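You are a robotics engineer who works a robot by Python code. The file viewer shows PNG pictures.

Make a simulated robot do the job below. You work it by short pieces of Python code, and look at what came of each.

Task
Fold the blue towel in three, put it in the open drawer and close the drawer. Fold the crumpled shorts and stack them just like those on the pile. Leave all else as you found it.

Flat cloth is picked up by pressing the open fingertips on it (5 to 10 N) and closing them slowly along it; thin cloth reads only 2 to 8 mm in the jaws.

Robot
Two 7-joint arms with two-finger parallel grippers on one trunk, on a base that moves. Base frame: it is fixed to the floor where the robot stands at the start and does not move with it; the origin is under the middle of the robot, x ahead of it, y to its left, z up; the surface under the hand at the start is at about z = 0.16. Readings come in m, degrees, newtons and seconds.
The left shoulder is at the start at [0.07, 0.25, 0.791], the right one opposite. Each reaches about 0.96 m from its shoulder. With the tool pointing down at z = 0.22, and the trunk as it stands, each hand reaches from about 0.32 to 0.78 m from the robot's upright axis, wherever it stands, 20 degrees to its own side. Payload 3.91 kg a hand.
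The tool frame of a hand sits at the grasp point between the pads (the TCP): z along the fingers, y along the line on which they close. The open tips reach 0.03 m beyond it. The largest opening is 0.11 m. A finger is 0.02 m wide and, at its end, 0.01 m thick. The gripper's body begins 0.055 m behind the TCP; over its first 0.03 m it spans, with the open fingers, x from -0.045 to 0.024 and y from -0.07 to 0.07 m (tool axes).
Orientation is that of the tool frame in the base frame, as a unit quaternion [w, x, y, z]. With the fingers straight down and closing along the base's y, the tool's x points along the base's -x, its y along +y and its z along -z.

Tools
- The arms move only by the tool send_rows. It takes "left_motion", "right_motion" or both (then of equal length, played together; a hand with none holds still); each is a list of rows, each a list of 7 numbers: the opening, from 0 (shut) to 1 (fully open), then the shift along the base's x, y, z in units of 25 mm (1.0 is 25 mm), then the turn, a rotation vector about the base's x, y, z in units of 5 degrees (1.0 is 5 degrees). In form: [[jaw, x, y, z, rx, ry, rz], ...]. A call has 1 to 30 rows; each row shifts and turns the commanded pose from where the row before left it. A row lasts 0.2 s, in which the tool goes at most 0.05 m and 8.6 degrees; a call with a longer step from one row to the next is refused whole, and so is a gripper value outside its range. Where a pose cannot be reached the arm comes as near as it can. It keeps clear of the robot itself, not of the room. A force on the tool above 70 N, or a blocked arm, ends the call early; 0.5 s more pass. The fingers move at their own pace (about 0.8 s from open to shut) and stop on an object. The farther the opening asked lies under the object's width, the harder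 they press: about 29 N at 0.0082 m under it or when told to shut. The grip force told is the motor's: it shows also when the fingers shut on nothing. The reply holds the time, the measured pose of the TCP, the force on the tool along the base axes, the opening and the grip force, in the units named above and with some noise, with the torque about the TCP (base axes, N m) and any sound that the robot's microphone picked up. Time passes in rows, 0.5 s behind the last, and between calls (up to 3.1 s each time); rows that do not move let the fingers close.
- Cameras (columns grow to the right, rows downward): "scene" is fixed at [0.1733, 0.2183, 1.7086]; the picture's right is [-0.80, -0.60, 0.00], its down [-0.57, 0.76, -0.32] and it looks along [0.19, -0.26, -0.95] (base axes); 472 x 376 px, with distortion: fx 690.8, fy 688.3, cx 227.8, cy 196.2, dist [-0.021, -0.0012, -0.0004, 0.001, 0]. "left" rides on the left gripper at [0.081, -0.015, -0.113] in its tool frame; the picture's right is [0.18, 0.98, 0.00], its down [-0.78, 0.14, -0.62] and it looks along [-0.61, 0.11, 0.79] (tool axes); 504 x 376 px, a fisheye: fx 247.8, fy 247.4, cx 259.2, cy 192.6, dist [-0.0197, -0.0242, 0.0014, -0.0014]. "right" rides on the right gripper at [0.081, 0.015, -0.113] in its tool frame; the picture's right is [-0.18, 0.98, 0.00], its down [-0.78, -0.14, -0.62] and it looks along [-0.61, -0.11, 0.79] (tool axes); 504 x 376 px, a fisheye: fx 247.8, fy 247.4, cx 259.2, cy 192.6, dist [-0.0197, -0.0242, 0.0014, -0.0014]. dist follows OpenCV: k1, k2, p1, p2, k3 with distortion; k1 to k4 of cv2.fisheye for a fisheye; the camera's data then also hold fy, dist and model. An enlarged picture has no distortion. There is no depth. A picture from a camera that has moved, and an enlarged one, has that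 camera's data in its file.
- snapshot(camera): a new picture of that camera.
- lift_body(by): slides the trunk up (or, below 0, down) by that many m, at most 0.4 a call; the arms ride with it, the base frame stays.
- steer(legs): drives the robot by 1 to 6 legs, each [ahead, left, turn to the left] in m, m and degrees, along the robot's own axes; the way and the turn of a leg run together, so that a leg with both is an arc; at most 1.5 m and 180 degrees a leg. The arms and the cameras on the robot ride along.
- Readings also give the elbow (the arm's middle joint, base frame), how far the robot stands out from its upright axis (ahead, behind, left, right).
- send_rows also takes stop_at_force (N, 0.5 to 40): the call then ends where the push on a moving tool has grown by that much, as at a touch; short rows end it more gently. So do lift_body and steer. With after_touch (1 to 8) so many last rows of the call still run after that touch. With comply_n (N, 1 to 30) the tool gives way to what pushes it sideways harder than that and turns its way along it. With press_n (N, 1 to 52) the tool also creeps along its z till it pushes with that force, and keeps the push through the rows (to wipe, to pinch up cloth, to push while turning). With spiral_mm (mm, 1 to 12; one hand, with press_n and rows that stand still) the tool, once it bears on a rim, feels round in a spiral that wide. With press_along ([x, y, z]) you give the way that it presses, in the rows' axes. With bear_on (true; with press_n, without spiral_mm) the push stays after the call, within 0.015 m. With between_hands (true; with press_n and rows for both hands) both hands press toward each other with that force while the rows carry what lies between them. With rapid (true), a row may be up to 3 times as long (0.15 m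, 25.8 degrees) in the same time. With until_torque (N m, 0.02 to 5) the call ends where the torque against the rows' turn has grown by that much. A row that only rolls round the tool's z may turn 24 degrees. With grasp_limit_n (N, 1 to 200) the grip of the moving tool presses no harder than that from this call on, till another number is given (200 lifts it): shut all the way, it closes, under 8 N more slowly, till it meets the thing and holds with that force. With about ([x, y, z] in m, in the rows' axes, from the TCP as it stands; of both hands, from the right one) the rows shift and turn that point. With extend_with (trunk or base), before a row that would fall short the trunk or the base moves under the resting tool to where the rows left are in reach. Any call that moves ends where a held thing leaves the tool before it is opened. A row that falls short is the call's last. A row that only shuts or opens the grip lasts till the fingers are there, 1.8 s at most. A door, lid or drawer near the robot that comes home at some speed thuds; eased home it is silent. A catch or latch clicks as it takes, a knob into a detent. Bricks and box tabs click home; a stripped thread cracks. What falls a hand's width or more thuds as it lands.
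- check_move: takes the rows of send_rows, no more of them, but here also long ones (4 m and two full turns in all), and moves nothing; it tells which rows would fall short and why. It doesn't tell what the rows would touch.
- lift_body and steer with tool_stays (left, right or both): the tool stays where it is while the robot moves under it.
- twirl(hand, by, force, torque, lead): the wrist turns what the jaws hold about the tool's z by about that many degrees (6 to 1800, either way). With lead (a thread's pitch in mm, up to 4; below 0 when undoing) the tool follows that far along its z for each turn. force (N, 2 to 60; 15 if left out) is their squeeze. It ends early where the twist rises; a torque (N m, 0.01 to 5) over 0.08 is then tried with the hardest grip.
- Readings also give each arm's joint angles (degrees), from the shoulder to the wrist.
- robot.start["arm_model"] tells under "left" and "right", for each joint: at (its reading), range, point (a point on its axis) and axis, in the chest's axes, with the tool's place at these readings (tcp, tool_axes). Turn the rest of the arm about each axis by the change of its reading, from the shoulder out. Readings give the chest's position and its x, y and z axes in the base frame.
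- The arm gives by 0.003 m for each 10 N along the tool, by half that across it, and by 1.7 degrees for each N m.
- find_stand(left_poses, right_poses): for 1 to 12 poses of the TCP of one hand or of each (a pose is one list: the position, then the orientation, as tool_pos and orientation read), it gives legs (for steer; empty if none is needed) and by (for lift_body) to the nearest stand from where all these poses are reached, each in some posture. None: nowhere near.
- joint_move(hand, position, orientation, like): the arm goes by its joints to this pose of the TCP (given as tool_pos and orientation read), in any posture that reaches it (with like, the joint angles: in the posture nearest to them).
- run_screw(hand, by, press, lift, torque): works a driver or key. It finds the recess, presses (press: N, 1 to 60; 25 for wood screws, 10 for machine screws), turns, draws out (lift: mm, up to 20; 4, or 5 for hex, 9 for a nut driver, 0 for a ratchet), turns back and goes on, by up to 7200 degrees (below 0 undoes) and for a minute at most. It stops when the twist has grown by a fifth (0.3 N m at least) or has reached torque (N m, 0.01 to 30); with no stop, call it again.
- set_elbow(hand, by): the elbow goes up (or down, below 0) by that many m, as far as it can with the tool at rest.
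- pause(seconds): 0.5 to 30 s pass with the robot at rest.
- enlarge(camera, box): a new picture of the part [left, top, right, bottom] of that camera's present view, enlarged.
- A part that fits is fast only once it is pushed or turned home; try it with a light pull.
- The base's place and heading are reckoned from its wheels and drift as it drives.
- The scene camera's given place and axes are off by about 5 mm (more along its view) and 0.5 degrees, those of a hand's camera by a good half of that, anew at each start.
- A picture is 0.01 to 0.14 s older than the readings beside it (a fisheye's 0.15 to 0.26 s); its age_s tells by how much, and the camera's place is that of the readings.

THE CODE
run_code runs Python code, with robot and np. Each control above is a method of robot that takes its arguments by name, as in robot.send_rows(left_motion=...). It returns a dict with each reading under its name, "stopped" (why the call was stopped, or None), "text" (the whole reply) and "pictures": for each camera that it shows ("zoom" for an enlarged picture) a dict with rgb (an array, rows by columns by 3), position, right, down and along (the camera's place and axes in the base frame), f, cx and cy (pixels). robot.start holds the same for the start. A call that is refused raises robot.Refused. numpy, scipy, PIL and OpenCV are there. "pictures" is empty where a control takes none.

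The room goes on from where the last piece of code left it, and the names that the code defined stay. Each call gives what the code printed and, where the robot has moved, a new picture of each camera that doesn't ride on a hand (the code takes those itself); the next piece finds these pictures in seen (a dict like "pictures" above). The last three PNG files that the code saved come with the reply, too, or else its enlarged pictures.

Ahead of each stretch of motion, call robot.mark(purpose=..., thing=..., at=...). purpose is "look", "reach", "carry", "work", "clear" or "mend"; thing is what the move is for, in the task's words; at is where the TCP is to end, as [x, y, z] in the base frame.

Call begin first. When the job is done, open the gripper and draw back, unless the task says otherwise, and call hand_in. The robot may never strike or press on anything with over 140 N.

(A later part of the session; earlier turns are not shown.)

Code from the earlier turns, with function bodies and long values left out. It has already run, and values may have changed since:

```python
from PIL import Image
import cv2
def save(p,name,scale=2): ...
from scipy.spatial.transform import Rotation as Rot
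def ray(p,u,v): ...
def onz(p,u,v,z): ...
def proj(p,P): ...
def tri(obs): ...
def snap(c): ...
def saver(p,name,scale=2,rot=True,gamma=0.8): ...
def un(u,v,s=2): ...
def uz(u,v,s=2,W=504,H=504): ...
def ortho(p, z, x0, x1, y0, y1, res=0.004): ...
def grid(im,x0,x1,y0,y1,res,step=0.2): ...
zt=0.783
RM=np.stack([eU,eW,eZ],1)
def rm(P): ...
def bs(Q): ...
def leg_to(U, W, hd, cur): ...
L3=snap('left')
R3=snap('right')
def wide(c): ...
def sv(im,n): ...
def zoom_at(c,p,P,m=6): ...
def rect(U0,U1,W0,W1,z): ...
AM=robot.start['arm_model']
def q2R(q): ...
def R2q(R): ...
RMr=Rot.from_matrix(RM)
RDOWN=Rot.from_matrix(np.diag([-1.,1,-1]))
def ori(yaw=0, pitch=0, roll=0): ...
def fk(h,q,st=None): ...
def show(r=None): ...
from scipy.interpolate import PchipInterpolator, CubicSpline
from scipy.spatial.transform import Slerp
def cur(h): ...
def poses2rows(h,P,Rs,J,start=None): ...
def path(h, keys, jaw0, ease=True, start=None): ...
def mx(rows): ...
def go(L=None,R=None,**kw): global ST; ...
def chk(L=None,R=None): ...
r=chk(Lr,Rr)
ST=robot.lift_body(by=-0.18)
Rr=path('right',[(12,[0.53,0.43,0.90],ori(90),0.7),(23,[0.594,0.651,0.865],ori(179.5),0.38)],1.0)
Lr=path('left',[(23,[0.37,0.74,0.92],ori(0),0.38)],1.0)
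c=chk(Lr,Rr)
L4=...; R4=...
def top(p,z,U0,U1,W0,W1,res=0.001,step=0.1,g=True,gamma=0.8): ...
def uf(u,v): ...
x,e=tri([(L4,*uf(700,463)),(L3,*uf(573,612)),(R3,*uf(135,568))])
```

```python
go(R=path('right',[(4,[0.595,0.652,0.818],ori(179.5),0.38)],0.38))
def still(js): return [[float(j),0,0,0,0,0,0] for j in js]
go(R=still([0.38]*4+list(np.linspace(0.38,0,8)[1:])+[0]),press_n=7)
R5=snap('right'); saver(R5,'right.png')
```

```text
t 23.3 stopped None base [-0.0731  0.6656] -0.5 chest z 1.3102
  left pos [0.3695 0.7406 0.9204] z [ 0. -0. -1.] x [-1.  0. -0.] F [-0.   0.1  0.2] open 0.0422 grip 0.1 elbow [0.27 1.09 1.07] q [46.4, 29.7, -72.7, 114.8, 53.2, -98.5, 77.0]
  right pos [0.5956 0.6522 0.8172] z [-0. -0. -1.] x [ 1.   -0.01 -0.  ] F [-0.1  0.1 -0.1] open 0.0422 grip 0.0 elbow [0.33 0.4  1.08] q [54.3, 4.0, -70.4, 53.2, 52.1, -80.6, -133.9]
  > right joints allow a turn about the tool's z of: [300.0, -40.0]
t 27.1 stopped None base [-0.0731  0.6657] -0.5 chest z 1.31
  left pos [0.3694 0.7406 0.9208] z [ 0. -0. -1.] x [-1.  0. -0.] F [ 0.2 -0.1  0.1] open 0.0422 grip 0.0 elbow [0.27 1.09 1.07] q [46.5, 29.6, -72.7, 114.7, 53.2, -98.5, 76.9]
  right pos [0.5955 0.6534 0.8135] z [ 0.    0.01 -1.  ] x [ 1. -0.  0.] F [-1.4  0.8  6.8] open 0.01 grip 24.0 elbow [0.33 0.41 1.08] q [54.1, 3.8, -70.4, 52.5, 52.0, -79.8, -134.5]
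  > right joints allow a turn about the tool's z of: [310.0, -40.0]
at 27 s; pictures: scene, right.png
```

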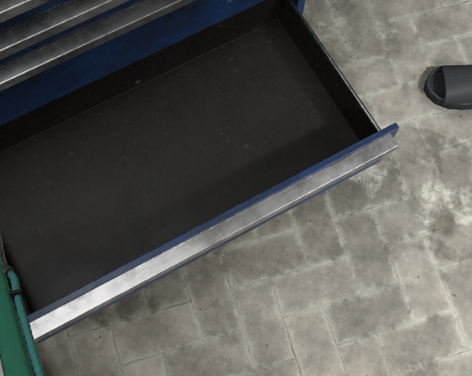

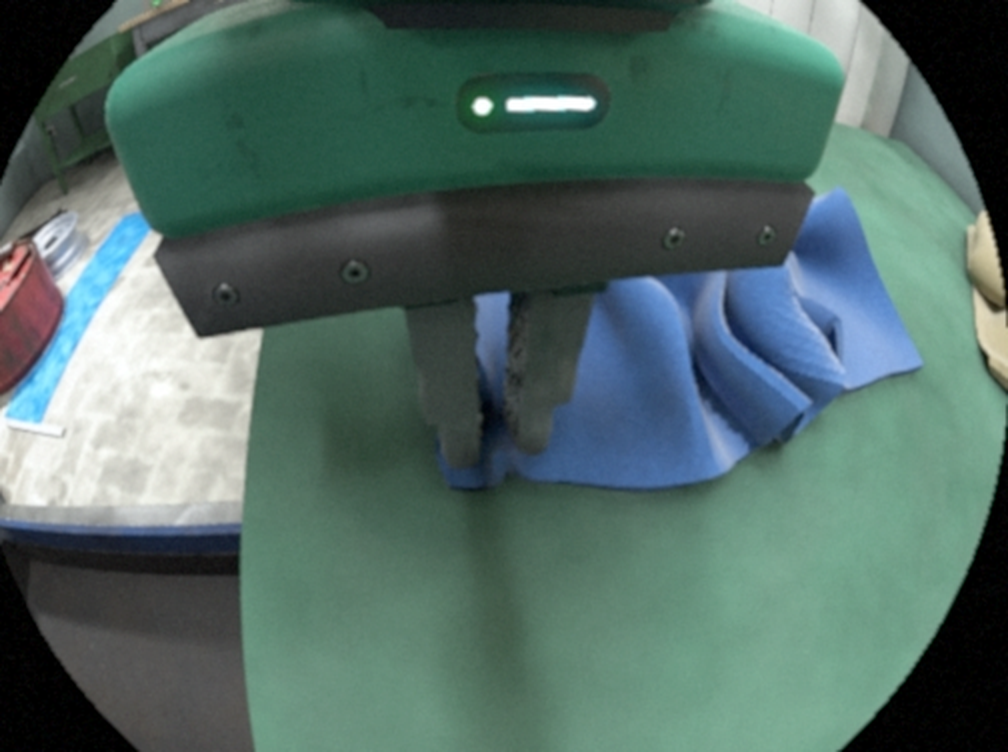

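```python
def fz(h,name=None,box=None):
    box=box or ([215,105,300,190] if h=='left' else [212,105,297,190])
    z=robot.enlarge(camera=h,box=box)['pictures']['zoom']
    if name: saver(z,name,scale=1)
    return z
a=fz('right')
robot.mark(purpose="work",thing="blue towel",at=list(bs([0.645,0.60,0.86])))
Rr=path('right',[(2,[0.597,0.652,0.835],ori(179.5),0),(7,[0.64,0.615,0.865],ori(172),0)],0)
Lr=path('left',[(7,[0.43,0.66,0.875],ori(0),0.38)],0.38)
chk(Lr,Rr); go(Lr,Rr)
b=fz('right')
sv(np.hstack([a['rgb'][::-1,::-1],b['rgb'][::-1,::-1]]),'z1.png')
L5=snap('left'); saver(L5,'left.png')
sv(top(L5,zt+0.003,0.36,0.6,0.56,0.8,res=0.0003,step=0.02),'t1.png')
```

```text
L 7 (0.0236, 0.03)
R 7 (0.0178, 1.5)
every row is in reach
t 28.9 stopped None base [-0.0731  0.6657] -0.5 chest z 1.311
  left pos [0.4302 0.6596 0.8757] z [-0. -0. -1.] x [-1.  0.  0.] F [0.  0.  0.3] open 0.0422 grip 0.0 elbow [0.3  1.01 1.06] q [48.5, 16.4, -75.2, 94.6, 50.6, -93.5, 72.2]
  right pos [0.64   0.6135 0.8613] z [-0.   -0.01 -1.  ] x [ 0.99 -0.14  0.  ] F [-0.3 -0.  -0.2] open 0.0096 grip 22.1 elbow [0.34 0.4  1.11] q [58.6, 5.2, -67.0, 49.5, 53.6, -83.5, -132.4]
  > left joints allow a turn about the tool's z of: [260.0, -140.0]
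  > right joints allow a turn about the tool's z of: [330.0, -40.0]
at 29 s; pictures: scene, z1.png, left.png, t1.png
```

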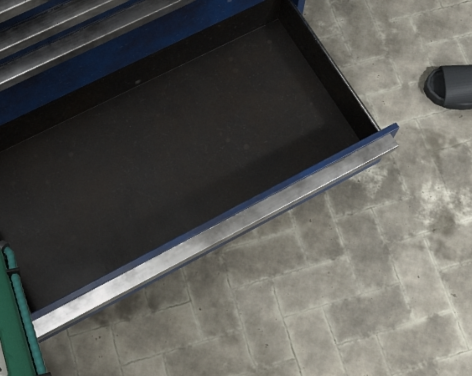

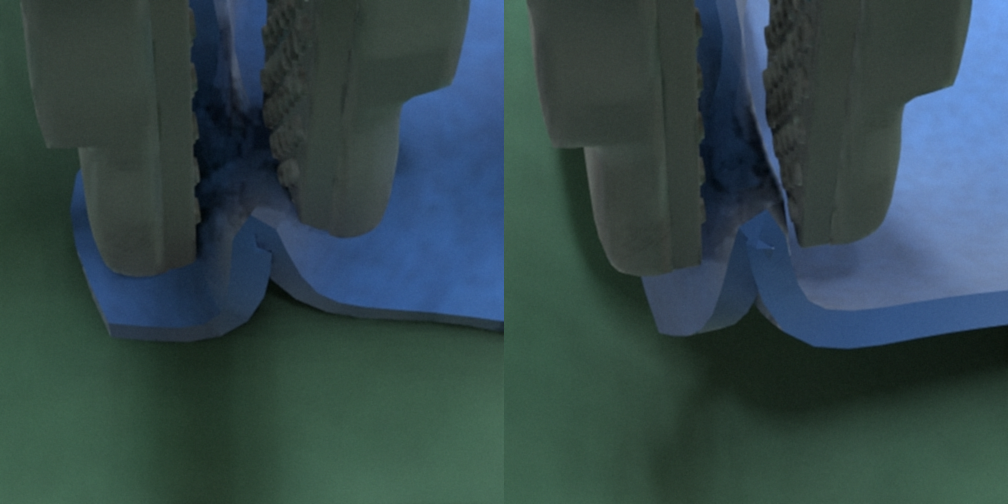

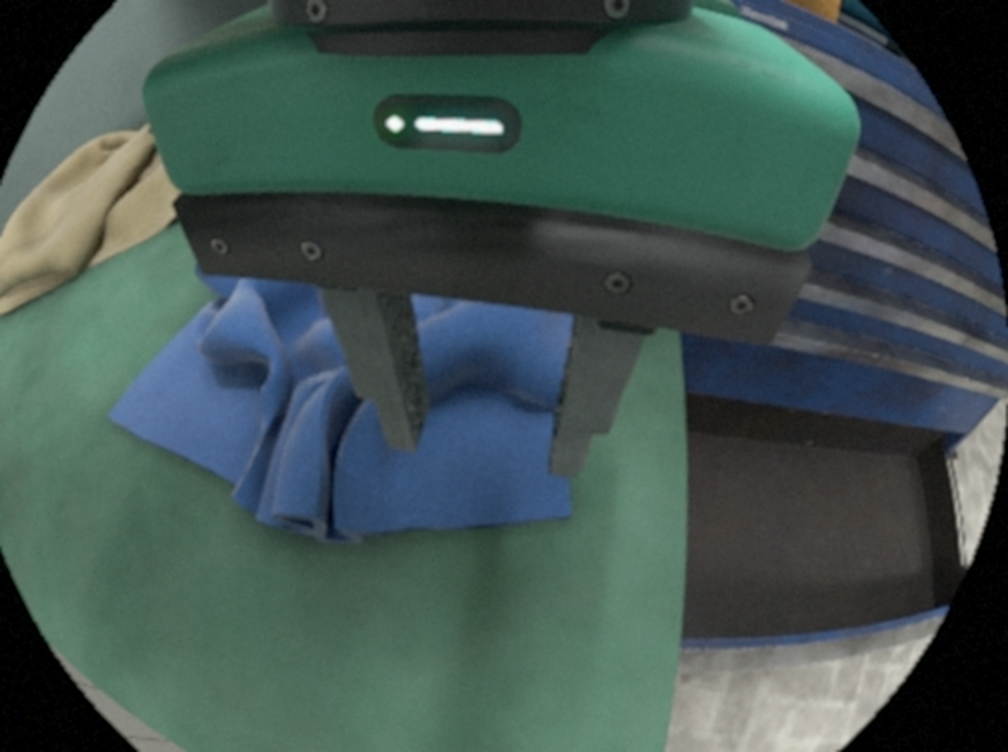

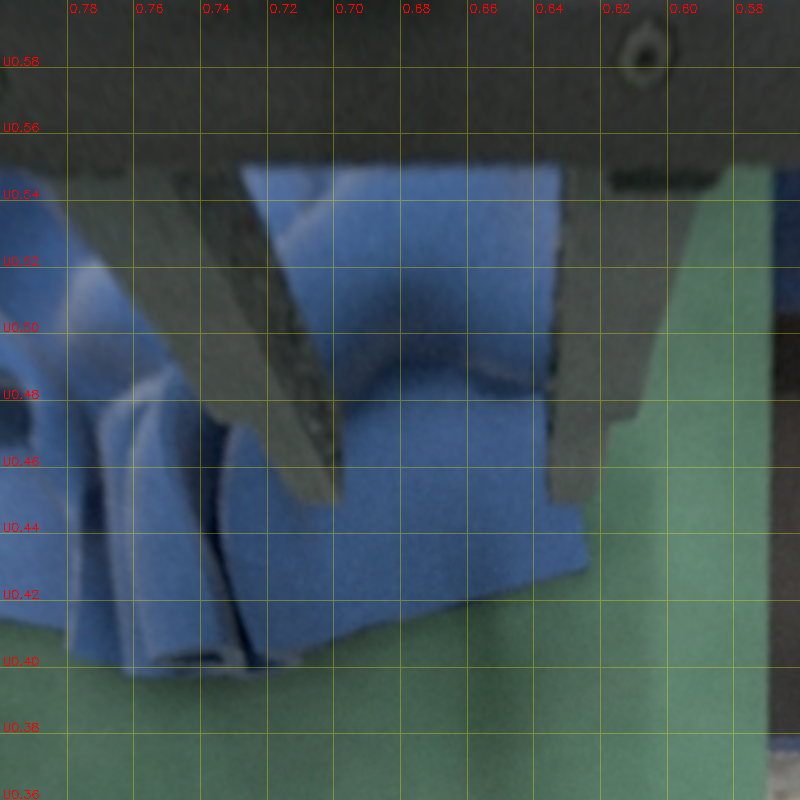

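```python
robot.mark(purpose="reach",thing="blue towel",at=list(bs([0.438,0.655,0.814])))
go(L=path('left',[(3,[0.437,0.655,0.84],ori(14),0.38),(5,[0.438,0.655,0.818],ori(15),0.38)],0.38))
go(L=still([0.38]*3+list(np.linspace(0.38,0,8)[1:])+[0]),press_n=7)
a=fz('left','z1.png')
```

```text
t 30.6 stopped None base [-0.073   0.6658] -0.5 chest z 1.3111
  left pos [0.4382 0.6552 0.8176] z [-0.    0.01 -1.  ] x [-0.97 -0.26 -0.  ] F [-0.2  0.4  1. ] open 0.0422 grip 0.1 elbow [0.28 0.99 1.03] q [43.7, 13.6, -74.2, 86.5, 44.9, -89.3, 82.4]
  right pos [0.6398 0.6136 0.8613] z [-0.   -0.01 -1.  ] x [ 0.99 -0.14  0.  ] F [-0.2  0.   0. ] open 0.0096 grip 23.0 elbow [0.34 0.4  1.11] q [58.6, 5.2, -67.0, 49.5, 53.5, -83.5, -132.5]
  > left joints allow a turn about the tool's z of: [270.0, -120.0]
t 37.9 stopped None base [-0.0731  0.6656] -0.5 chest z 1.3112
  left pos [0.438  0.6551 0.8157] z [ 0.  0. -1.] x [-0.97 -0.26 -0.  ] F [-0.5  0.2  7.1] open 0.0067 grip 4.3 elbow [0.28 0.99 1.03] q [43.5, 13.6, -74.1, 86.3, 44.8, -88.9, 82.1]
  right pos [0.6396 0.6137 0.8615] z [-0.   -0.01 -1.  ] x [ 0.99 -0.14  0.  ] F [-0.2 -0.1  0. ] open 0.0096 grip 22.7 elbow [0.34 0.4  1.11] q [58.6, 5.2, -67.0, 49.4, 53.6, -83.4, -132.5]
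  > left joints allow a turn about the tool's z of: [270.0, -120.0]
at 38 s; pictures: scene, z1.png
```

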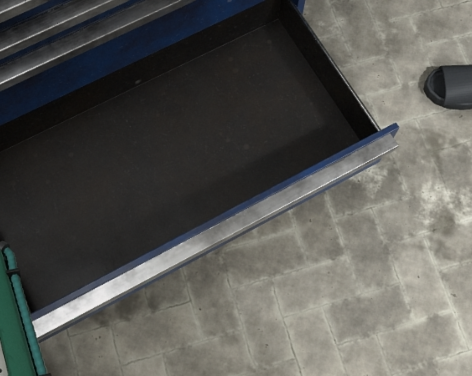

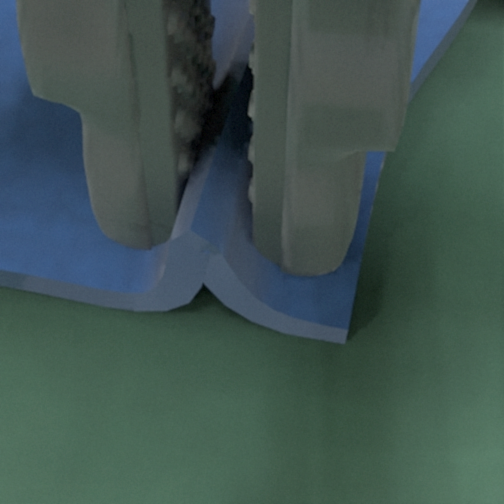

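```python
robot.mark(purpose="work",thing="blue towel",at=list(bs([0.60,0.775,1.15])))
def pair(mid,ang,sep,z):
    d=np.array([np.cos(np.radians(ang)),np.sin(np.radians(ang))])*sep/2
    return [mid[0]-d[0],mid[1]-d[1],z],[mid[0]+d[0],mid[1]+d[1],z]
kl=[(3,[0.438,0.657,0.86],ori(10),0)]; kr=[(3,[0.64,0.615,0.875],ori(170),0)]
for n,mid,ang,sep,z in [(8,(0.545,0.69),-35,0.215,0.97),(13,(0.565,0.745),-65,0.225,1.08),(18,(0.58,0.775),-90,0.23,1.15)]:
    a,b=pair(mid,ang,sep,z); kl.append((n,a,ori(ang),0)); kr.append((n,b,ori(180+ang),0))
Lr=path('left',kl,0); Rr=path('right',kr,0)
c=chk(Lr,Rr)
if 'every row is in reach' in c['text'] and max(mx(Lr)[1],mx(Rr)[1])<8.6:
    go(Lr,Rr)
    L6=wide('left'); R6=wide('right'); saver(L6,'left.png'); saver(R6,'right.png')
```

```text
L 18 (0.0344, 9.0)
R 18 (0.0241, 6.0)
every row is in reach
at 38 s; pictures: scene
```

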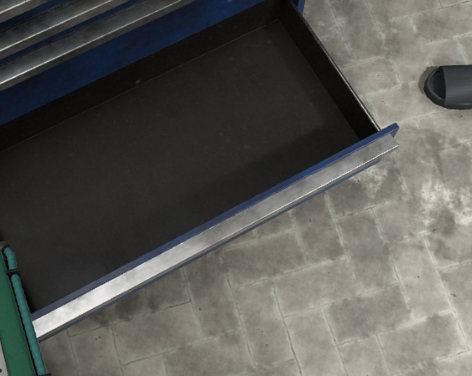

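```python
kl=[(3,[0.438,0.657,0.86],ori(5),0)]; kr=[(3,[0.64,0.615,0.875],ori(168),0)]
for n,mid,ang,sep,z in [(8,(0.545,0.69),-32,0.215,0.97),(13,(0.565,0.745),-63,0.225,1.08),(18,(0.58,0.775),-90,0.23,1.15)]:
    a,b=pair(mid,ang,sep,z); kl.append((n,a,ori(ang),0)); kr.append((n,b,ori(180+ang),0))
Lr=path('left',kl,0); Rr=path('right',kr,0)
def ok(L=None,R=None):
    c=chk(L,R); m=[mx(x) for x in (L,R) if x is not None]
    return 'every row is in reach' in c['text'] and max(a[1] for a in m)<8.6 and max(a[0] for a in m)<0.05
if ok(Lr,Rr):
    go(Lr,Rr)
    L6=wide('left'); R6=wide('right'); saver(L6,'left.png'); saver(R6,'right.png')
```

```text
L 18 (0.0345, 7.4)
R 18 (0.0241, 6.2)
every row is in reach
t 42.7 stopped None base [-0.0731  0.6656] -0.5 chest z 1.3111
  left pos [0.5797 0.8911 1.1477] z [ 0.01 -0.   -1.  ] x [-0.01  1.   -0.  ] F [-0.2 -0.3  0. ] open 0.0044 grip 29.1 elbow [0.32 1.15 1.25] q [77.4, 38.6, -66.8, 90.4, 79.6, -104.5, -40.8]
  right pos [0.5801 0.6613 1.1503] z [-0. -0. -1.] x [ 0. -1.  0.] F [-0.2 -0.2 -0.1] open 0.0048 grip 8.9 elbow [0.39 0.36 1.25] q [79.7, 10.9, -69.0, 77.1, 75.2, -105.9, -28.4]
  > left joints allow a turn about the tool's z of: [130.0, -210.0]
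  > right joints allow a turn about the tool's z of: [200.0, -140.0]
at 44 s; pictures: scene, left.png, right.png
```

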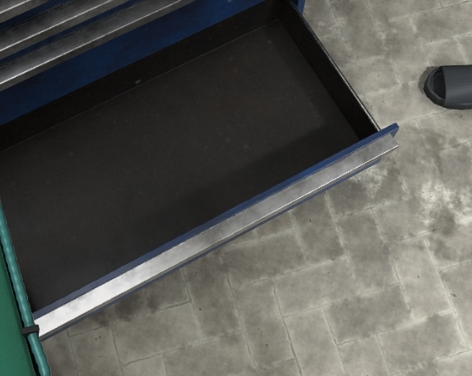

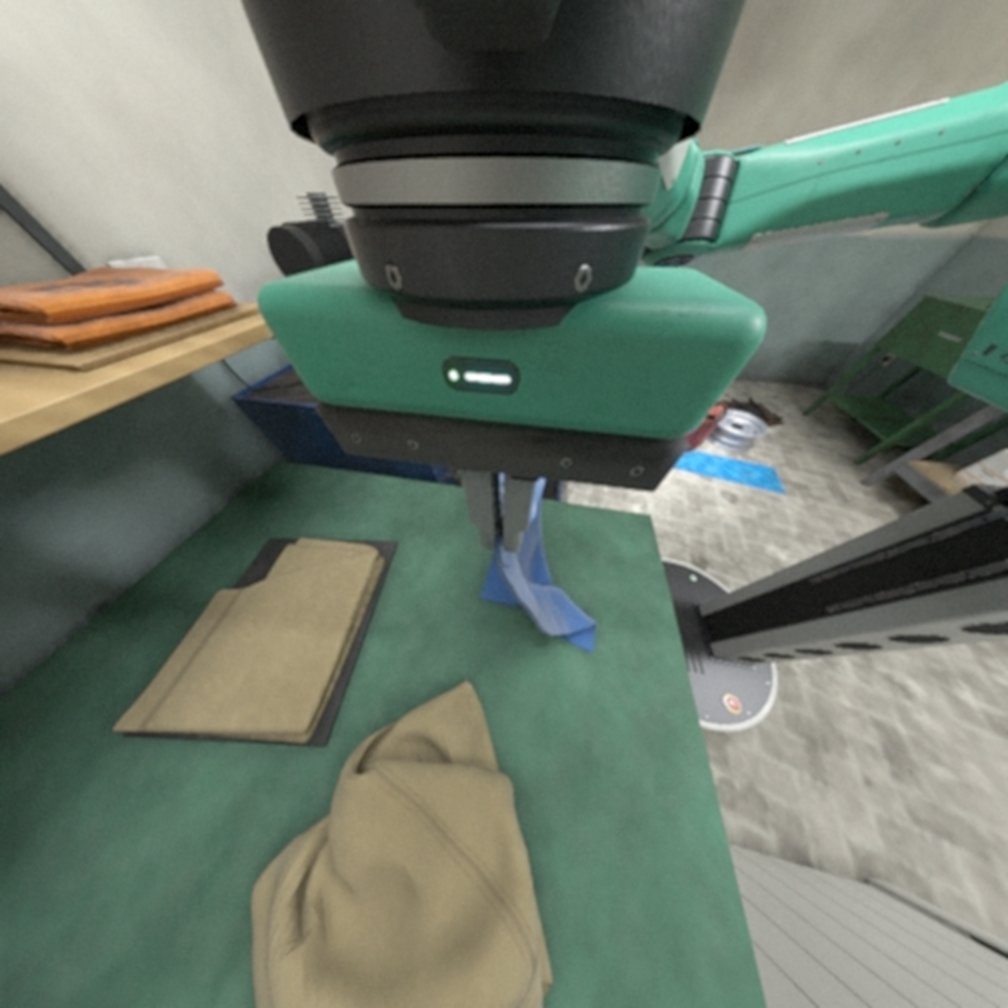

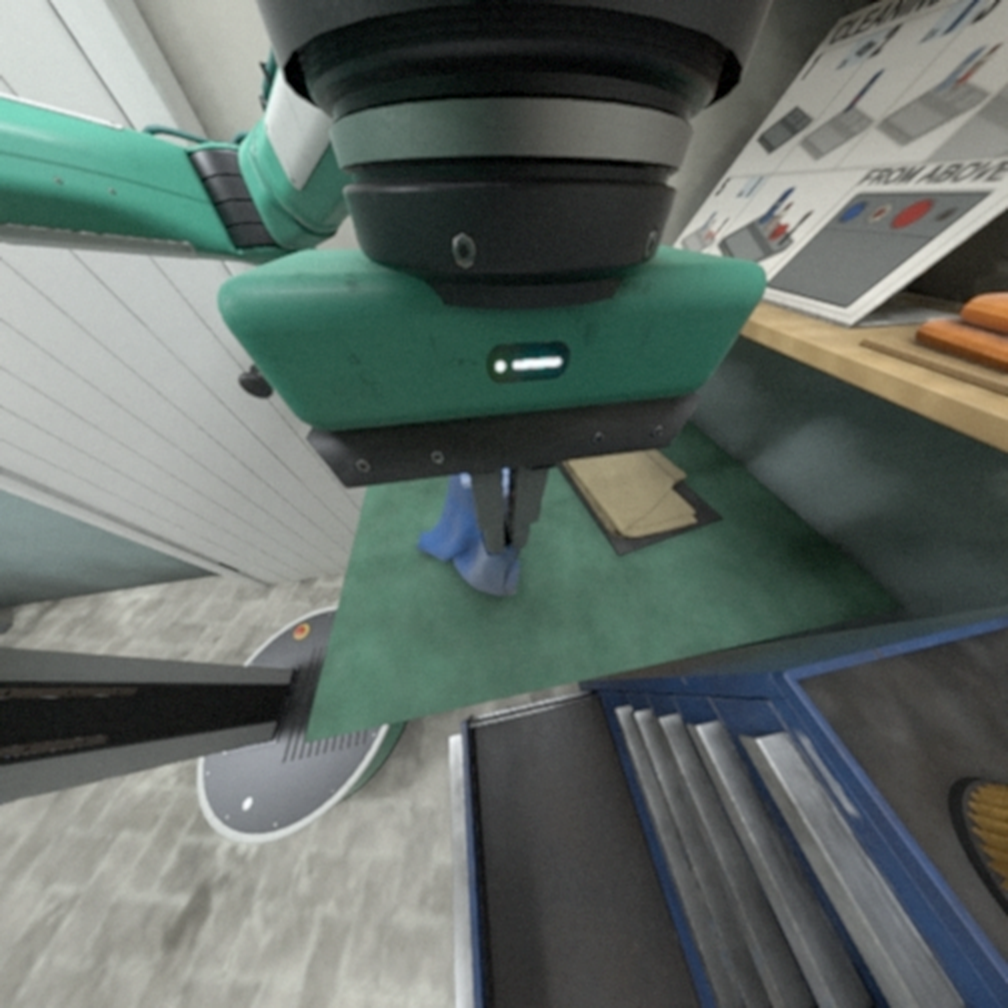

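```python
def onW(p,u,v,W):
    d=rm(ray(p,u,v)[0]); o=rm(p['position']); return o+d*(W-o[1])/d[1]
def onU(p,u,v,U):
    d=rm(ray(p,u,v)[0]); o=rm(p['position']); return o+d*(U-o[0])/d[0]
for W in (1.12,1.16,1.2): print('knob',onW(R6,*uz(255,380),W))
print('door base',rm(onz(R6,*uz(275,583),0)),rm(onz(R6,*uz(220,575),0)),rm(onz(R6,*uz(340,573),0)))
print('column',rm(onz(R6,*uz(280,705),0.27)))
L6f=snap('left'); R6f=snap('right')
a=robot.enlarge(camera='left',box=[150,40,300,200])['pictures']['zoom']; b=robot.enlarge(camera='right',box=[215,60,355,200])['pictures']['zoom']
sv(np.hstack([a['rgb'][::-1,::-1],b['rgb'][::-1,::-1]]),'z1.png'); Za,Zb=a,b
ZP1=zoom_at('left',L6f,rect(0.82,1.13,0.76,1.14,zt+0.02))
sv(top(ZP1,zt+0.03,0.75,1.2,0.7,1.2,res=0.0005,step=0.05),'t1.png')
sv(top(L6,zt+0.03,0.4,0.85,0.9,1.35,res=0.0005,step=0.05),'t2.png')
```

```text
knob [0.1777 1.12   1.0534]
knob [0.149  1.16   1.0378]
knob [0.1203 1.2    1.0223]
door base [-0.5747  1.2287  0.    ] [-0.8924  1.3312  0.    ] [-0.242  1.225  0.   ]
column [-0.1538  0.6579  0.27  ]
at 44 s; pictures: z1.png, t1.png, t2.png
```

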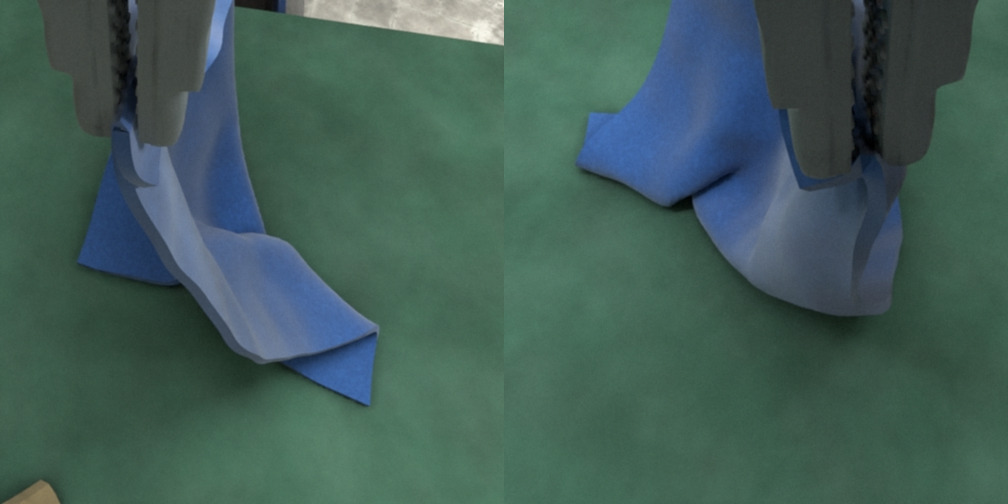

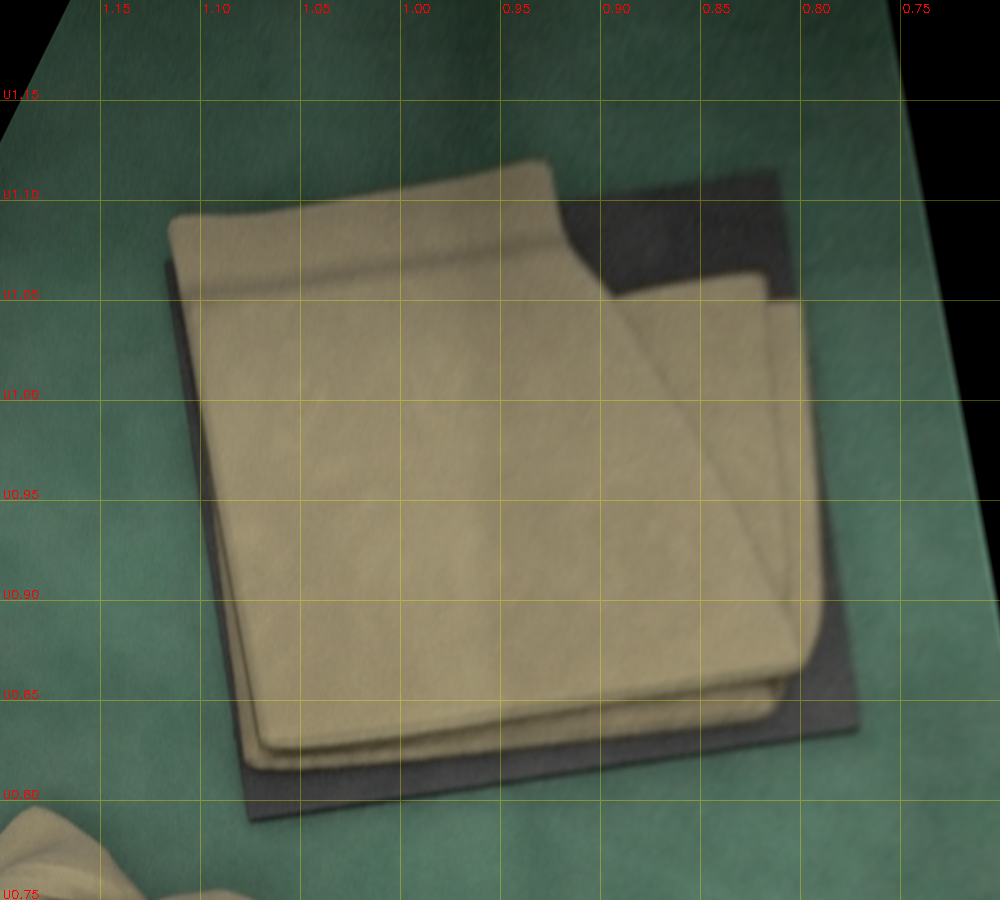

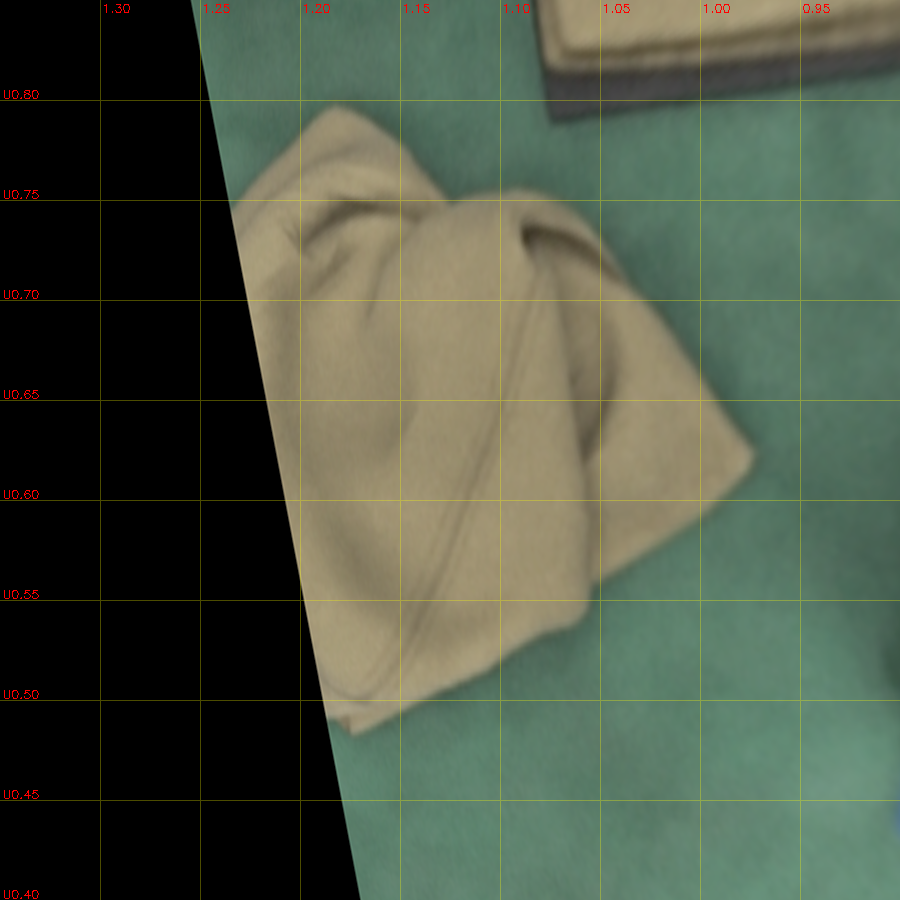

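```python
def u1(u,v): return uz(u,v,1,504,504)
print(rm(onz(Za,*u1(78,262),zt)),rm(onz(Za,*u1(370,405),zt)))
robot.mark(purpose="work",thing="blue towel",at=list(bs([0.58,0.775,1.32])))
ST=robot.lift_body(by=0.17); show()
leg=leg_to(0.02,0.50,-24+15,ST['robot x, y, heading']); print(leg)
ST=robot.steer(legs=[leg],tool_stays='both'); show()
L7=snap('left'); R7=snap('right')
Za=robot.enlarge(camera='left',box=[180,50,320,190])['pictures']['zoom']; Zb=robot.enlarge(camera='right',box=[190,50,330,190])['pictures']['zoom']
def side(a,b,n,s=1):
    im=Image.fromarray(np.hstack([(255*(x['rgb'][::-1,::-1]/255.)**0.8).astype(np.uint8) for x in (a,b)]))
    im.resize((im.width*s,im.height*s),Image.LANCZOS).save(n)
side(Za,Zb,'z1.png')
```

```text
[0.6374 0.8411 0.783 ] [0.4245 0.8952 0.783 ]
t 46.5 stopped None base [-0.0731  0.6656] -0.5 chest z 1.4809
  left pos [0.5806 0.8908 1.3162] z [ 0.01 -0.   -1.  ] x [-0.01  1.   -0.  ] F [ 0.   0.  -0.2] open 0.0044 grip 28.9 elbow [0.32 1.15 1.42] q [77.7, 38.7, -67.5, 90.4, 79.8, -104.1, -40.6]
  right pos [0.5809 0.661  1.3195] z [-0. -0. -1.] x [ 0. -1.  0.] F [0. 0. 0.] open 0.0048 grip 8.6 elbow [0.39 0.36 1.42] q [79.5, 10.9, -68.8, 77.2, 75.0, -106.1, -28.4]
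[0.07162481499478547, -0.17659055068712193, 15.5]
t 51.0 stopped None base [0.0212 0.5039] 15.2 chest z 1.4808
  left pos [0.5746 0.8968 1.3178] z [ 0. -0. -1.] x [-0.01  1.   -0.  ] F [-0.1 -0.3 -0.3] open 0.0044 grip 28.3 elbow [0.26 1.08 1.42] q [77.7, 39.9, -67.7, 92.4, 80.7, -104.3, -55.1]
  right pos [0.5763 0.6672 1.3206] z [ 0. -0. -1.] x [ 0. -1.  0.] F [-0.2 -0.1  0.1] open 0.0048 grip 8.6 elbow [0.54 0.32 1.39] q [75.9, 12.5, -66.8, 91.3, 75.4, -110.0, -1.7]
at 52 s; pictures: scene, z1.png
```

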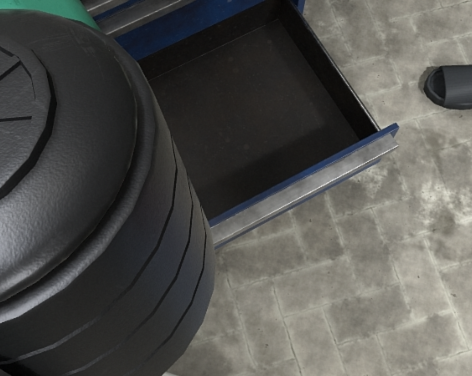

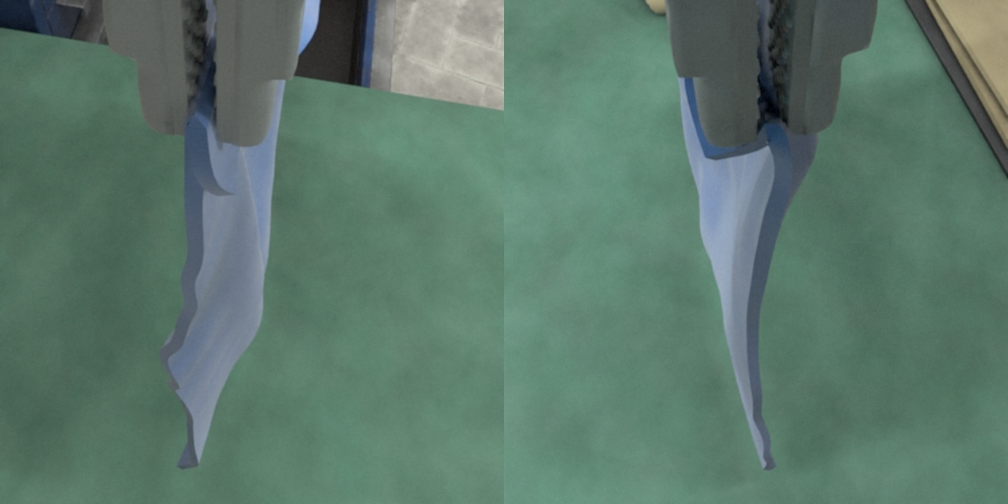

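```python
for z in (0.80,0.83,0.86,0.89):
    print(z,rm(onz(Za,*u1(186,466),z)),rm(onz(Zb,*u1(768-504,468),z)))
# top edge sag seen in left cam
La=robot.enlarge(camera='left',box=[200,130,290,220])['pictures']['zoom']; Ra=robot.enlarge(camera='right',box=[230,130,320,220])['pictures']['zoom']
side(La,Ra,'z2.png')
saver(L7,'left.png'); saver(R7,'right.png')
```

```text
0.8 [0.5925 0.9227 0.8   ] [0.5799 0.6421 0.8   ]
0.83 [0.5909 0.9254 0.83  ] [0.579  0.6395 0.83  ]
0.86 [0.5894 0.928  0.86  ] [0.5782 0.6368 0.86  ]
0.89 [0.5878 0.9307 0.89  ] [0.5773 0.6342 0.89  ]
at 52 s; pictures: z2.png, left.png, right.png
```

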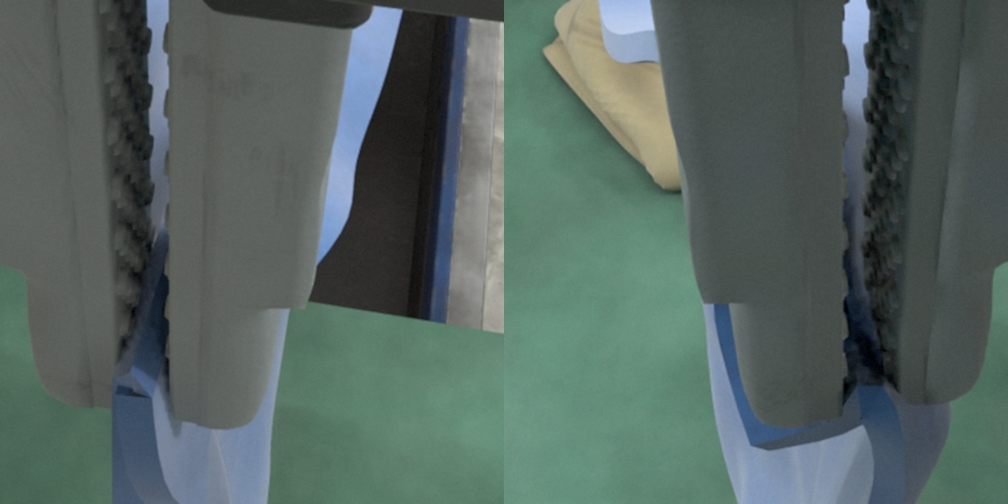

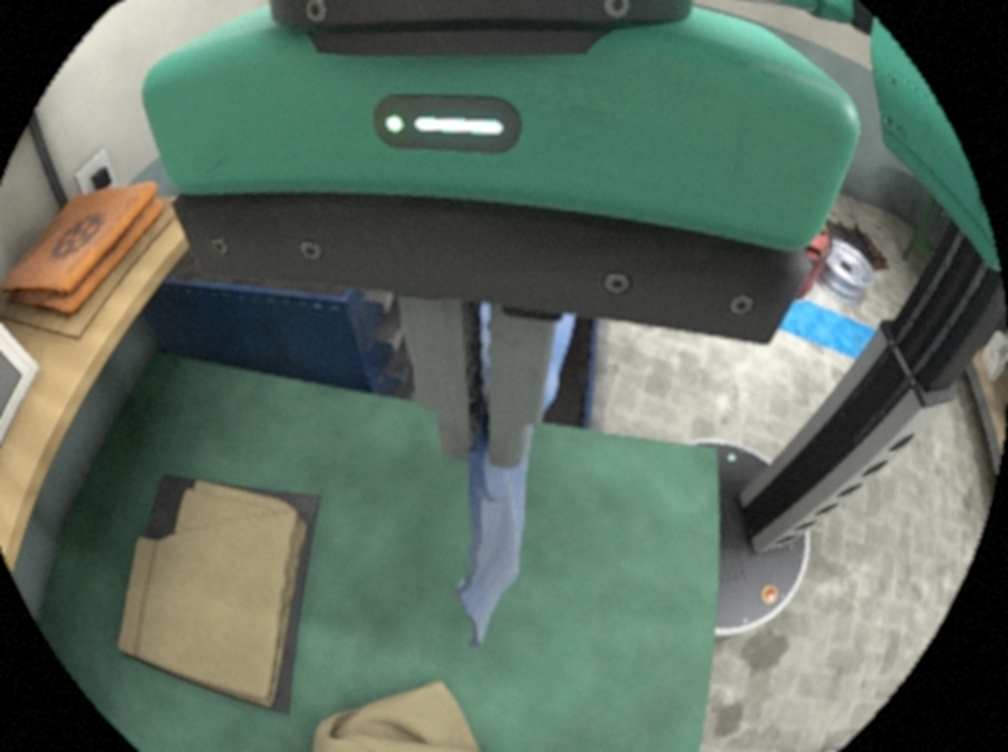

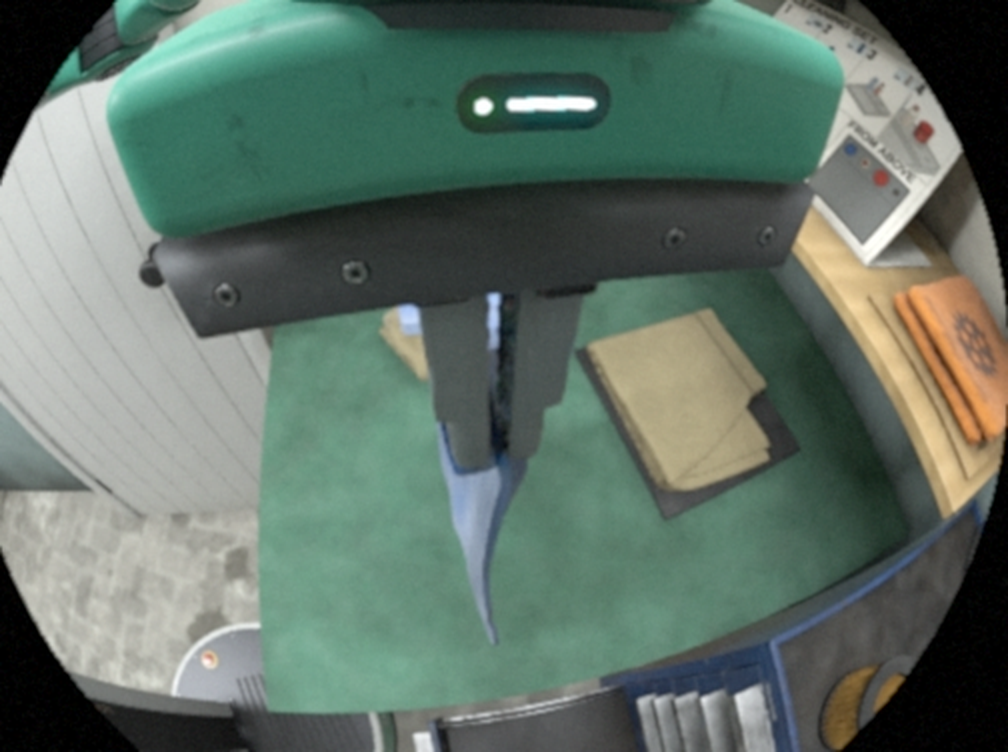

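```python
for p,uvs in ((L7,[(717,446),(600,428),(400,397),(160,355),(712,640)]),(R7,[(265,711),(450,706),(640,672),(262,500),(905,535)])):
    for uv in uvs: print(uv,rm(onz(p,*uf(*uv),zt)))
sv(np.hstack([top(L7,zt,0.2,1.0,0.5,1.0,res=0.001,step=0.05),top(R7,zt,0.2,1.0,0.5,1.0,res=0.001,step=0.05)]),'t1.png')
```

```text
(717, 446) [0.2664 0.5712 0.783 ]
(600, 428) [0.4632 0.5676 0.783 ]
(400, 397) [0.7824 0.5694 0.783 ]
(160, 355) [1.3168 0.5791 0.783 ]
(712, 640) [0.2728 0.8829 0.783 ]
(265, 711) [0.262  0.5671 0.783 ]
(450, 706) [0.5117 0.5672 0.783 ]
(640, 672) [0.7555 0.5583 0.783 ]
(262, 500) [0.2721 0.8887 0.783 ]
(905, 535) [1.3227 0.5718 0.783 ]
at 52 s; pictures: t1.png
```

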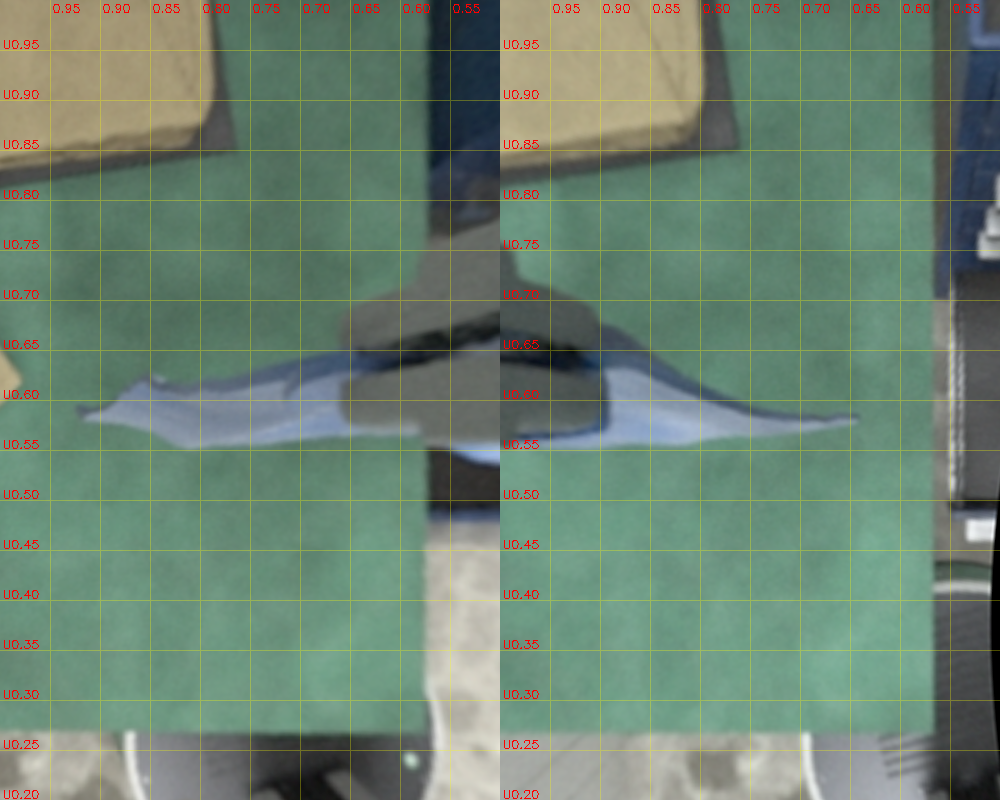

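```python
robot.mark(purpose="work",thing="blue towel",at=list(bs([0.37,0.68,0.96])))
WL,WR=0.807,0.548
def lay(W,o):
    return [(10,[0.735,W,1.305],o,0),(13,[0.70,W,1.262],o,0),(26,[0.41,W,0.995],o,0),(29,[0.365,W,0.96],o,0)]
Lr=path('left',lay(WL,ori(-90)),0); Rr=path('right',lay(WR,ori(90)),0)
if ok(Lr,Rr):
    go(Lr,Rr)
    L8=snap('left'); R8=snap('right'); L8w=wide('left'); R8w=wide('right')
    saver(L8w,'left.png'); saver(R8w,'right.png')
    sv(np.hstack([top(L8w,zt+0.004,0.25,0.85,0.45,0.95,res=0.001,step=0.05),top(R8w,zt+0.004,0.25,0.85,0.45,0.95,res=0.001,step=0.05)]),'t1.png')
```

```text
L 29 (0.0345, 0.08)
R 29 (0.0345, 0.03)
every row is in reach
t 59.4 stopped None base [0.0211 0.504 ] 15.2 chest z 1.4807
  left pos [0.3641 0.8081 0.9601] z [ 0. -0. -1.] x [-0.  1. -0.] F [-0.  -2.2  0.1] open 0.0044 grip 29.1 elbow [0.14 1.08 1.27] q [42.7, 46.2, -86.1, 110.1, 47.6, -73.6, -35.9]
  right pos [0.3649 0.5481 0.9605] z [ 0.    0.01 -1.  ] x [-0.   -1.   -0.01] F [0.1 1.7 0.1] open 0.0048 grip 9.0 elbow [0.44 0.19 1.22] q [45.3, 27.0, -96.7, 110.9, 42.1, -81.1, 15.7]
  > left joints allow a turn about the tool's z of: [160.0, -280.0]
  > right joints allow a turn about the tool's z of: [220.0, -220.0]
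at 60 s; pictures: scene, left.png, right.png, t1.png
```

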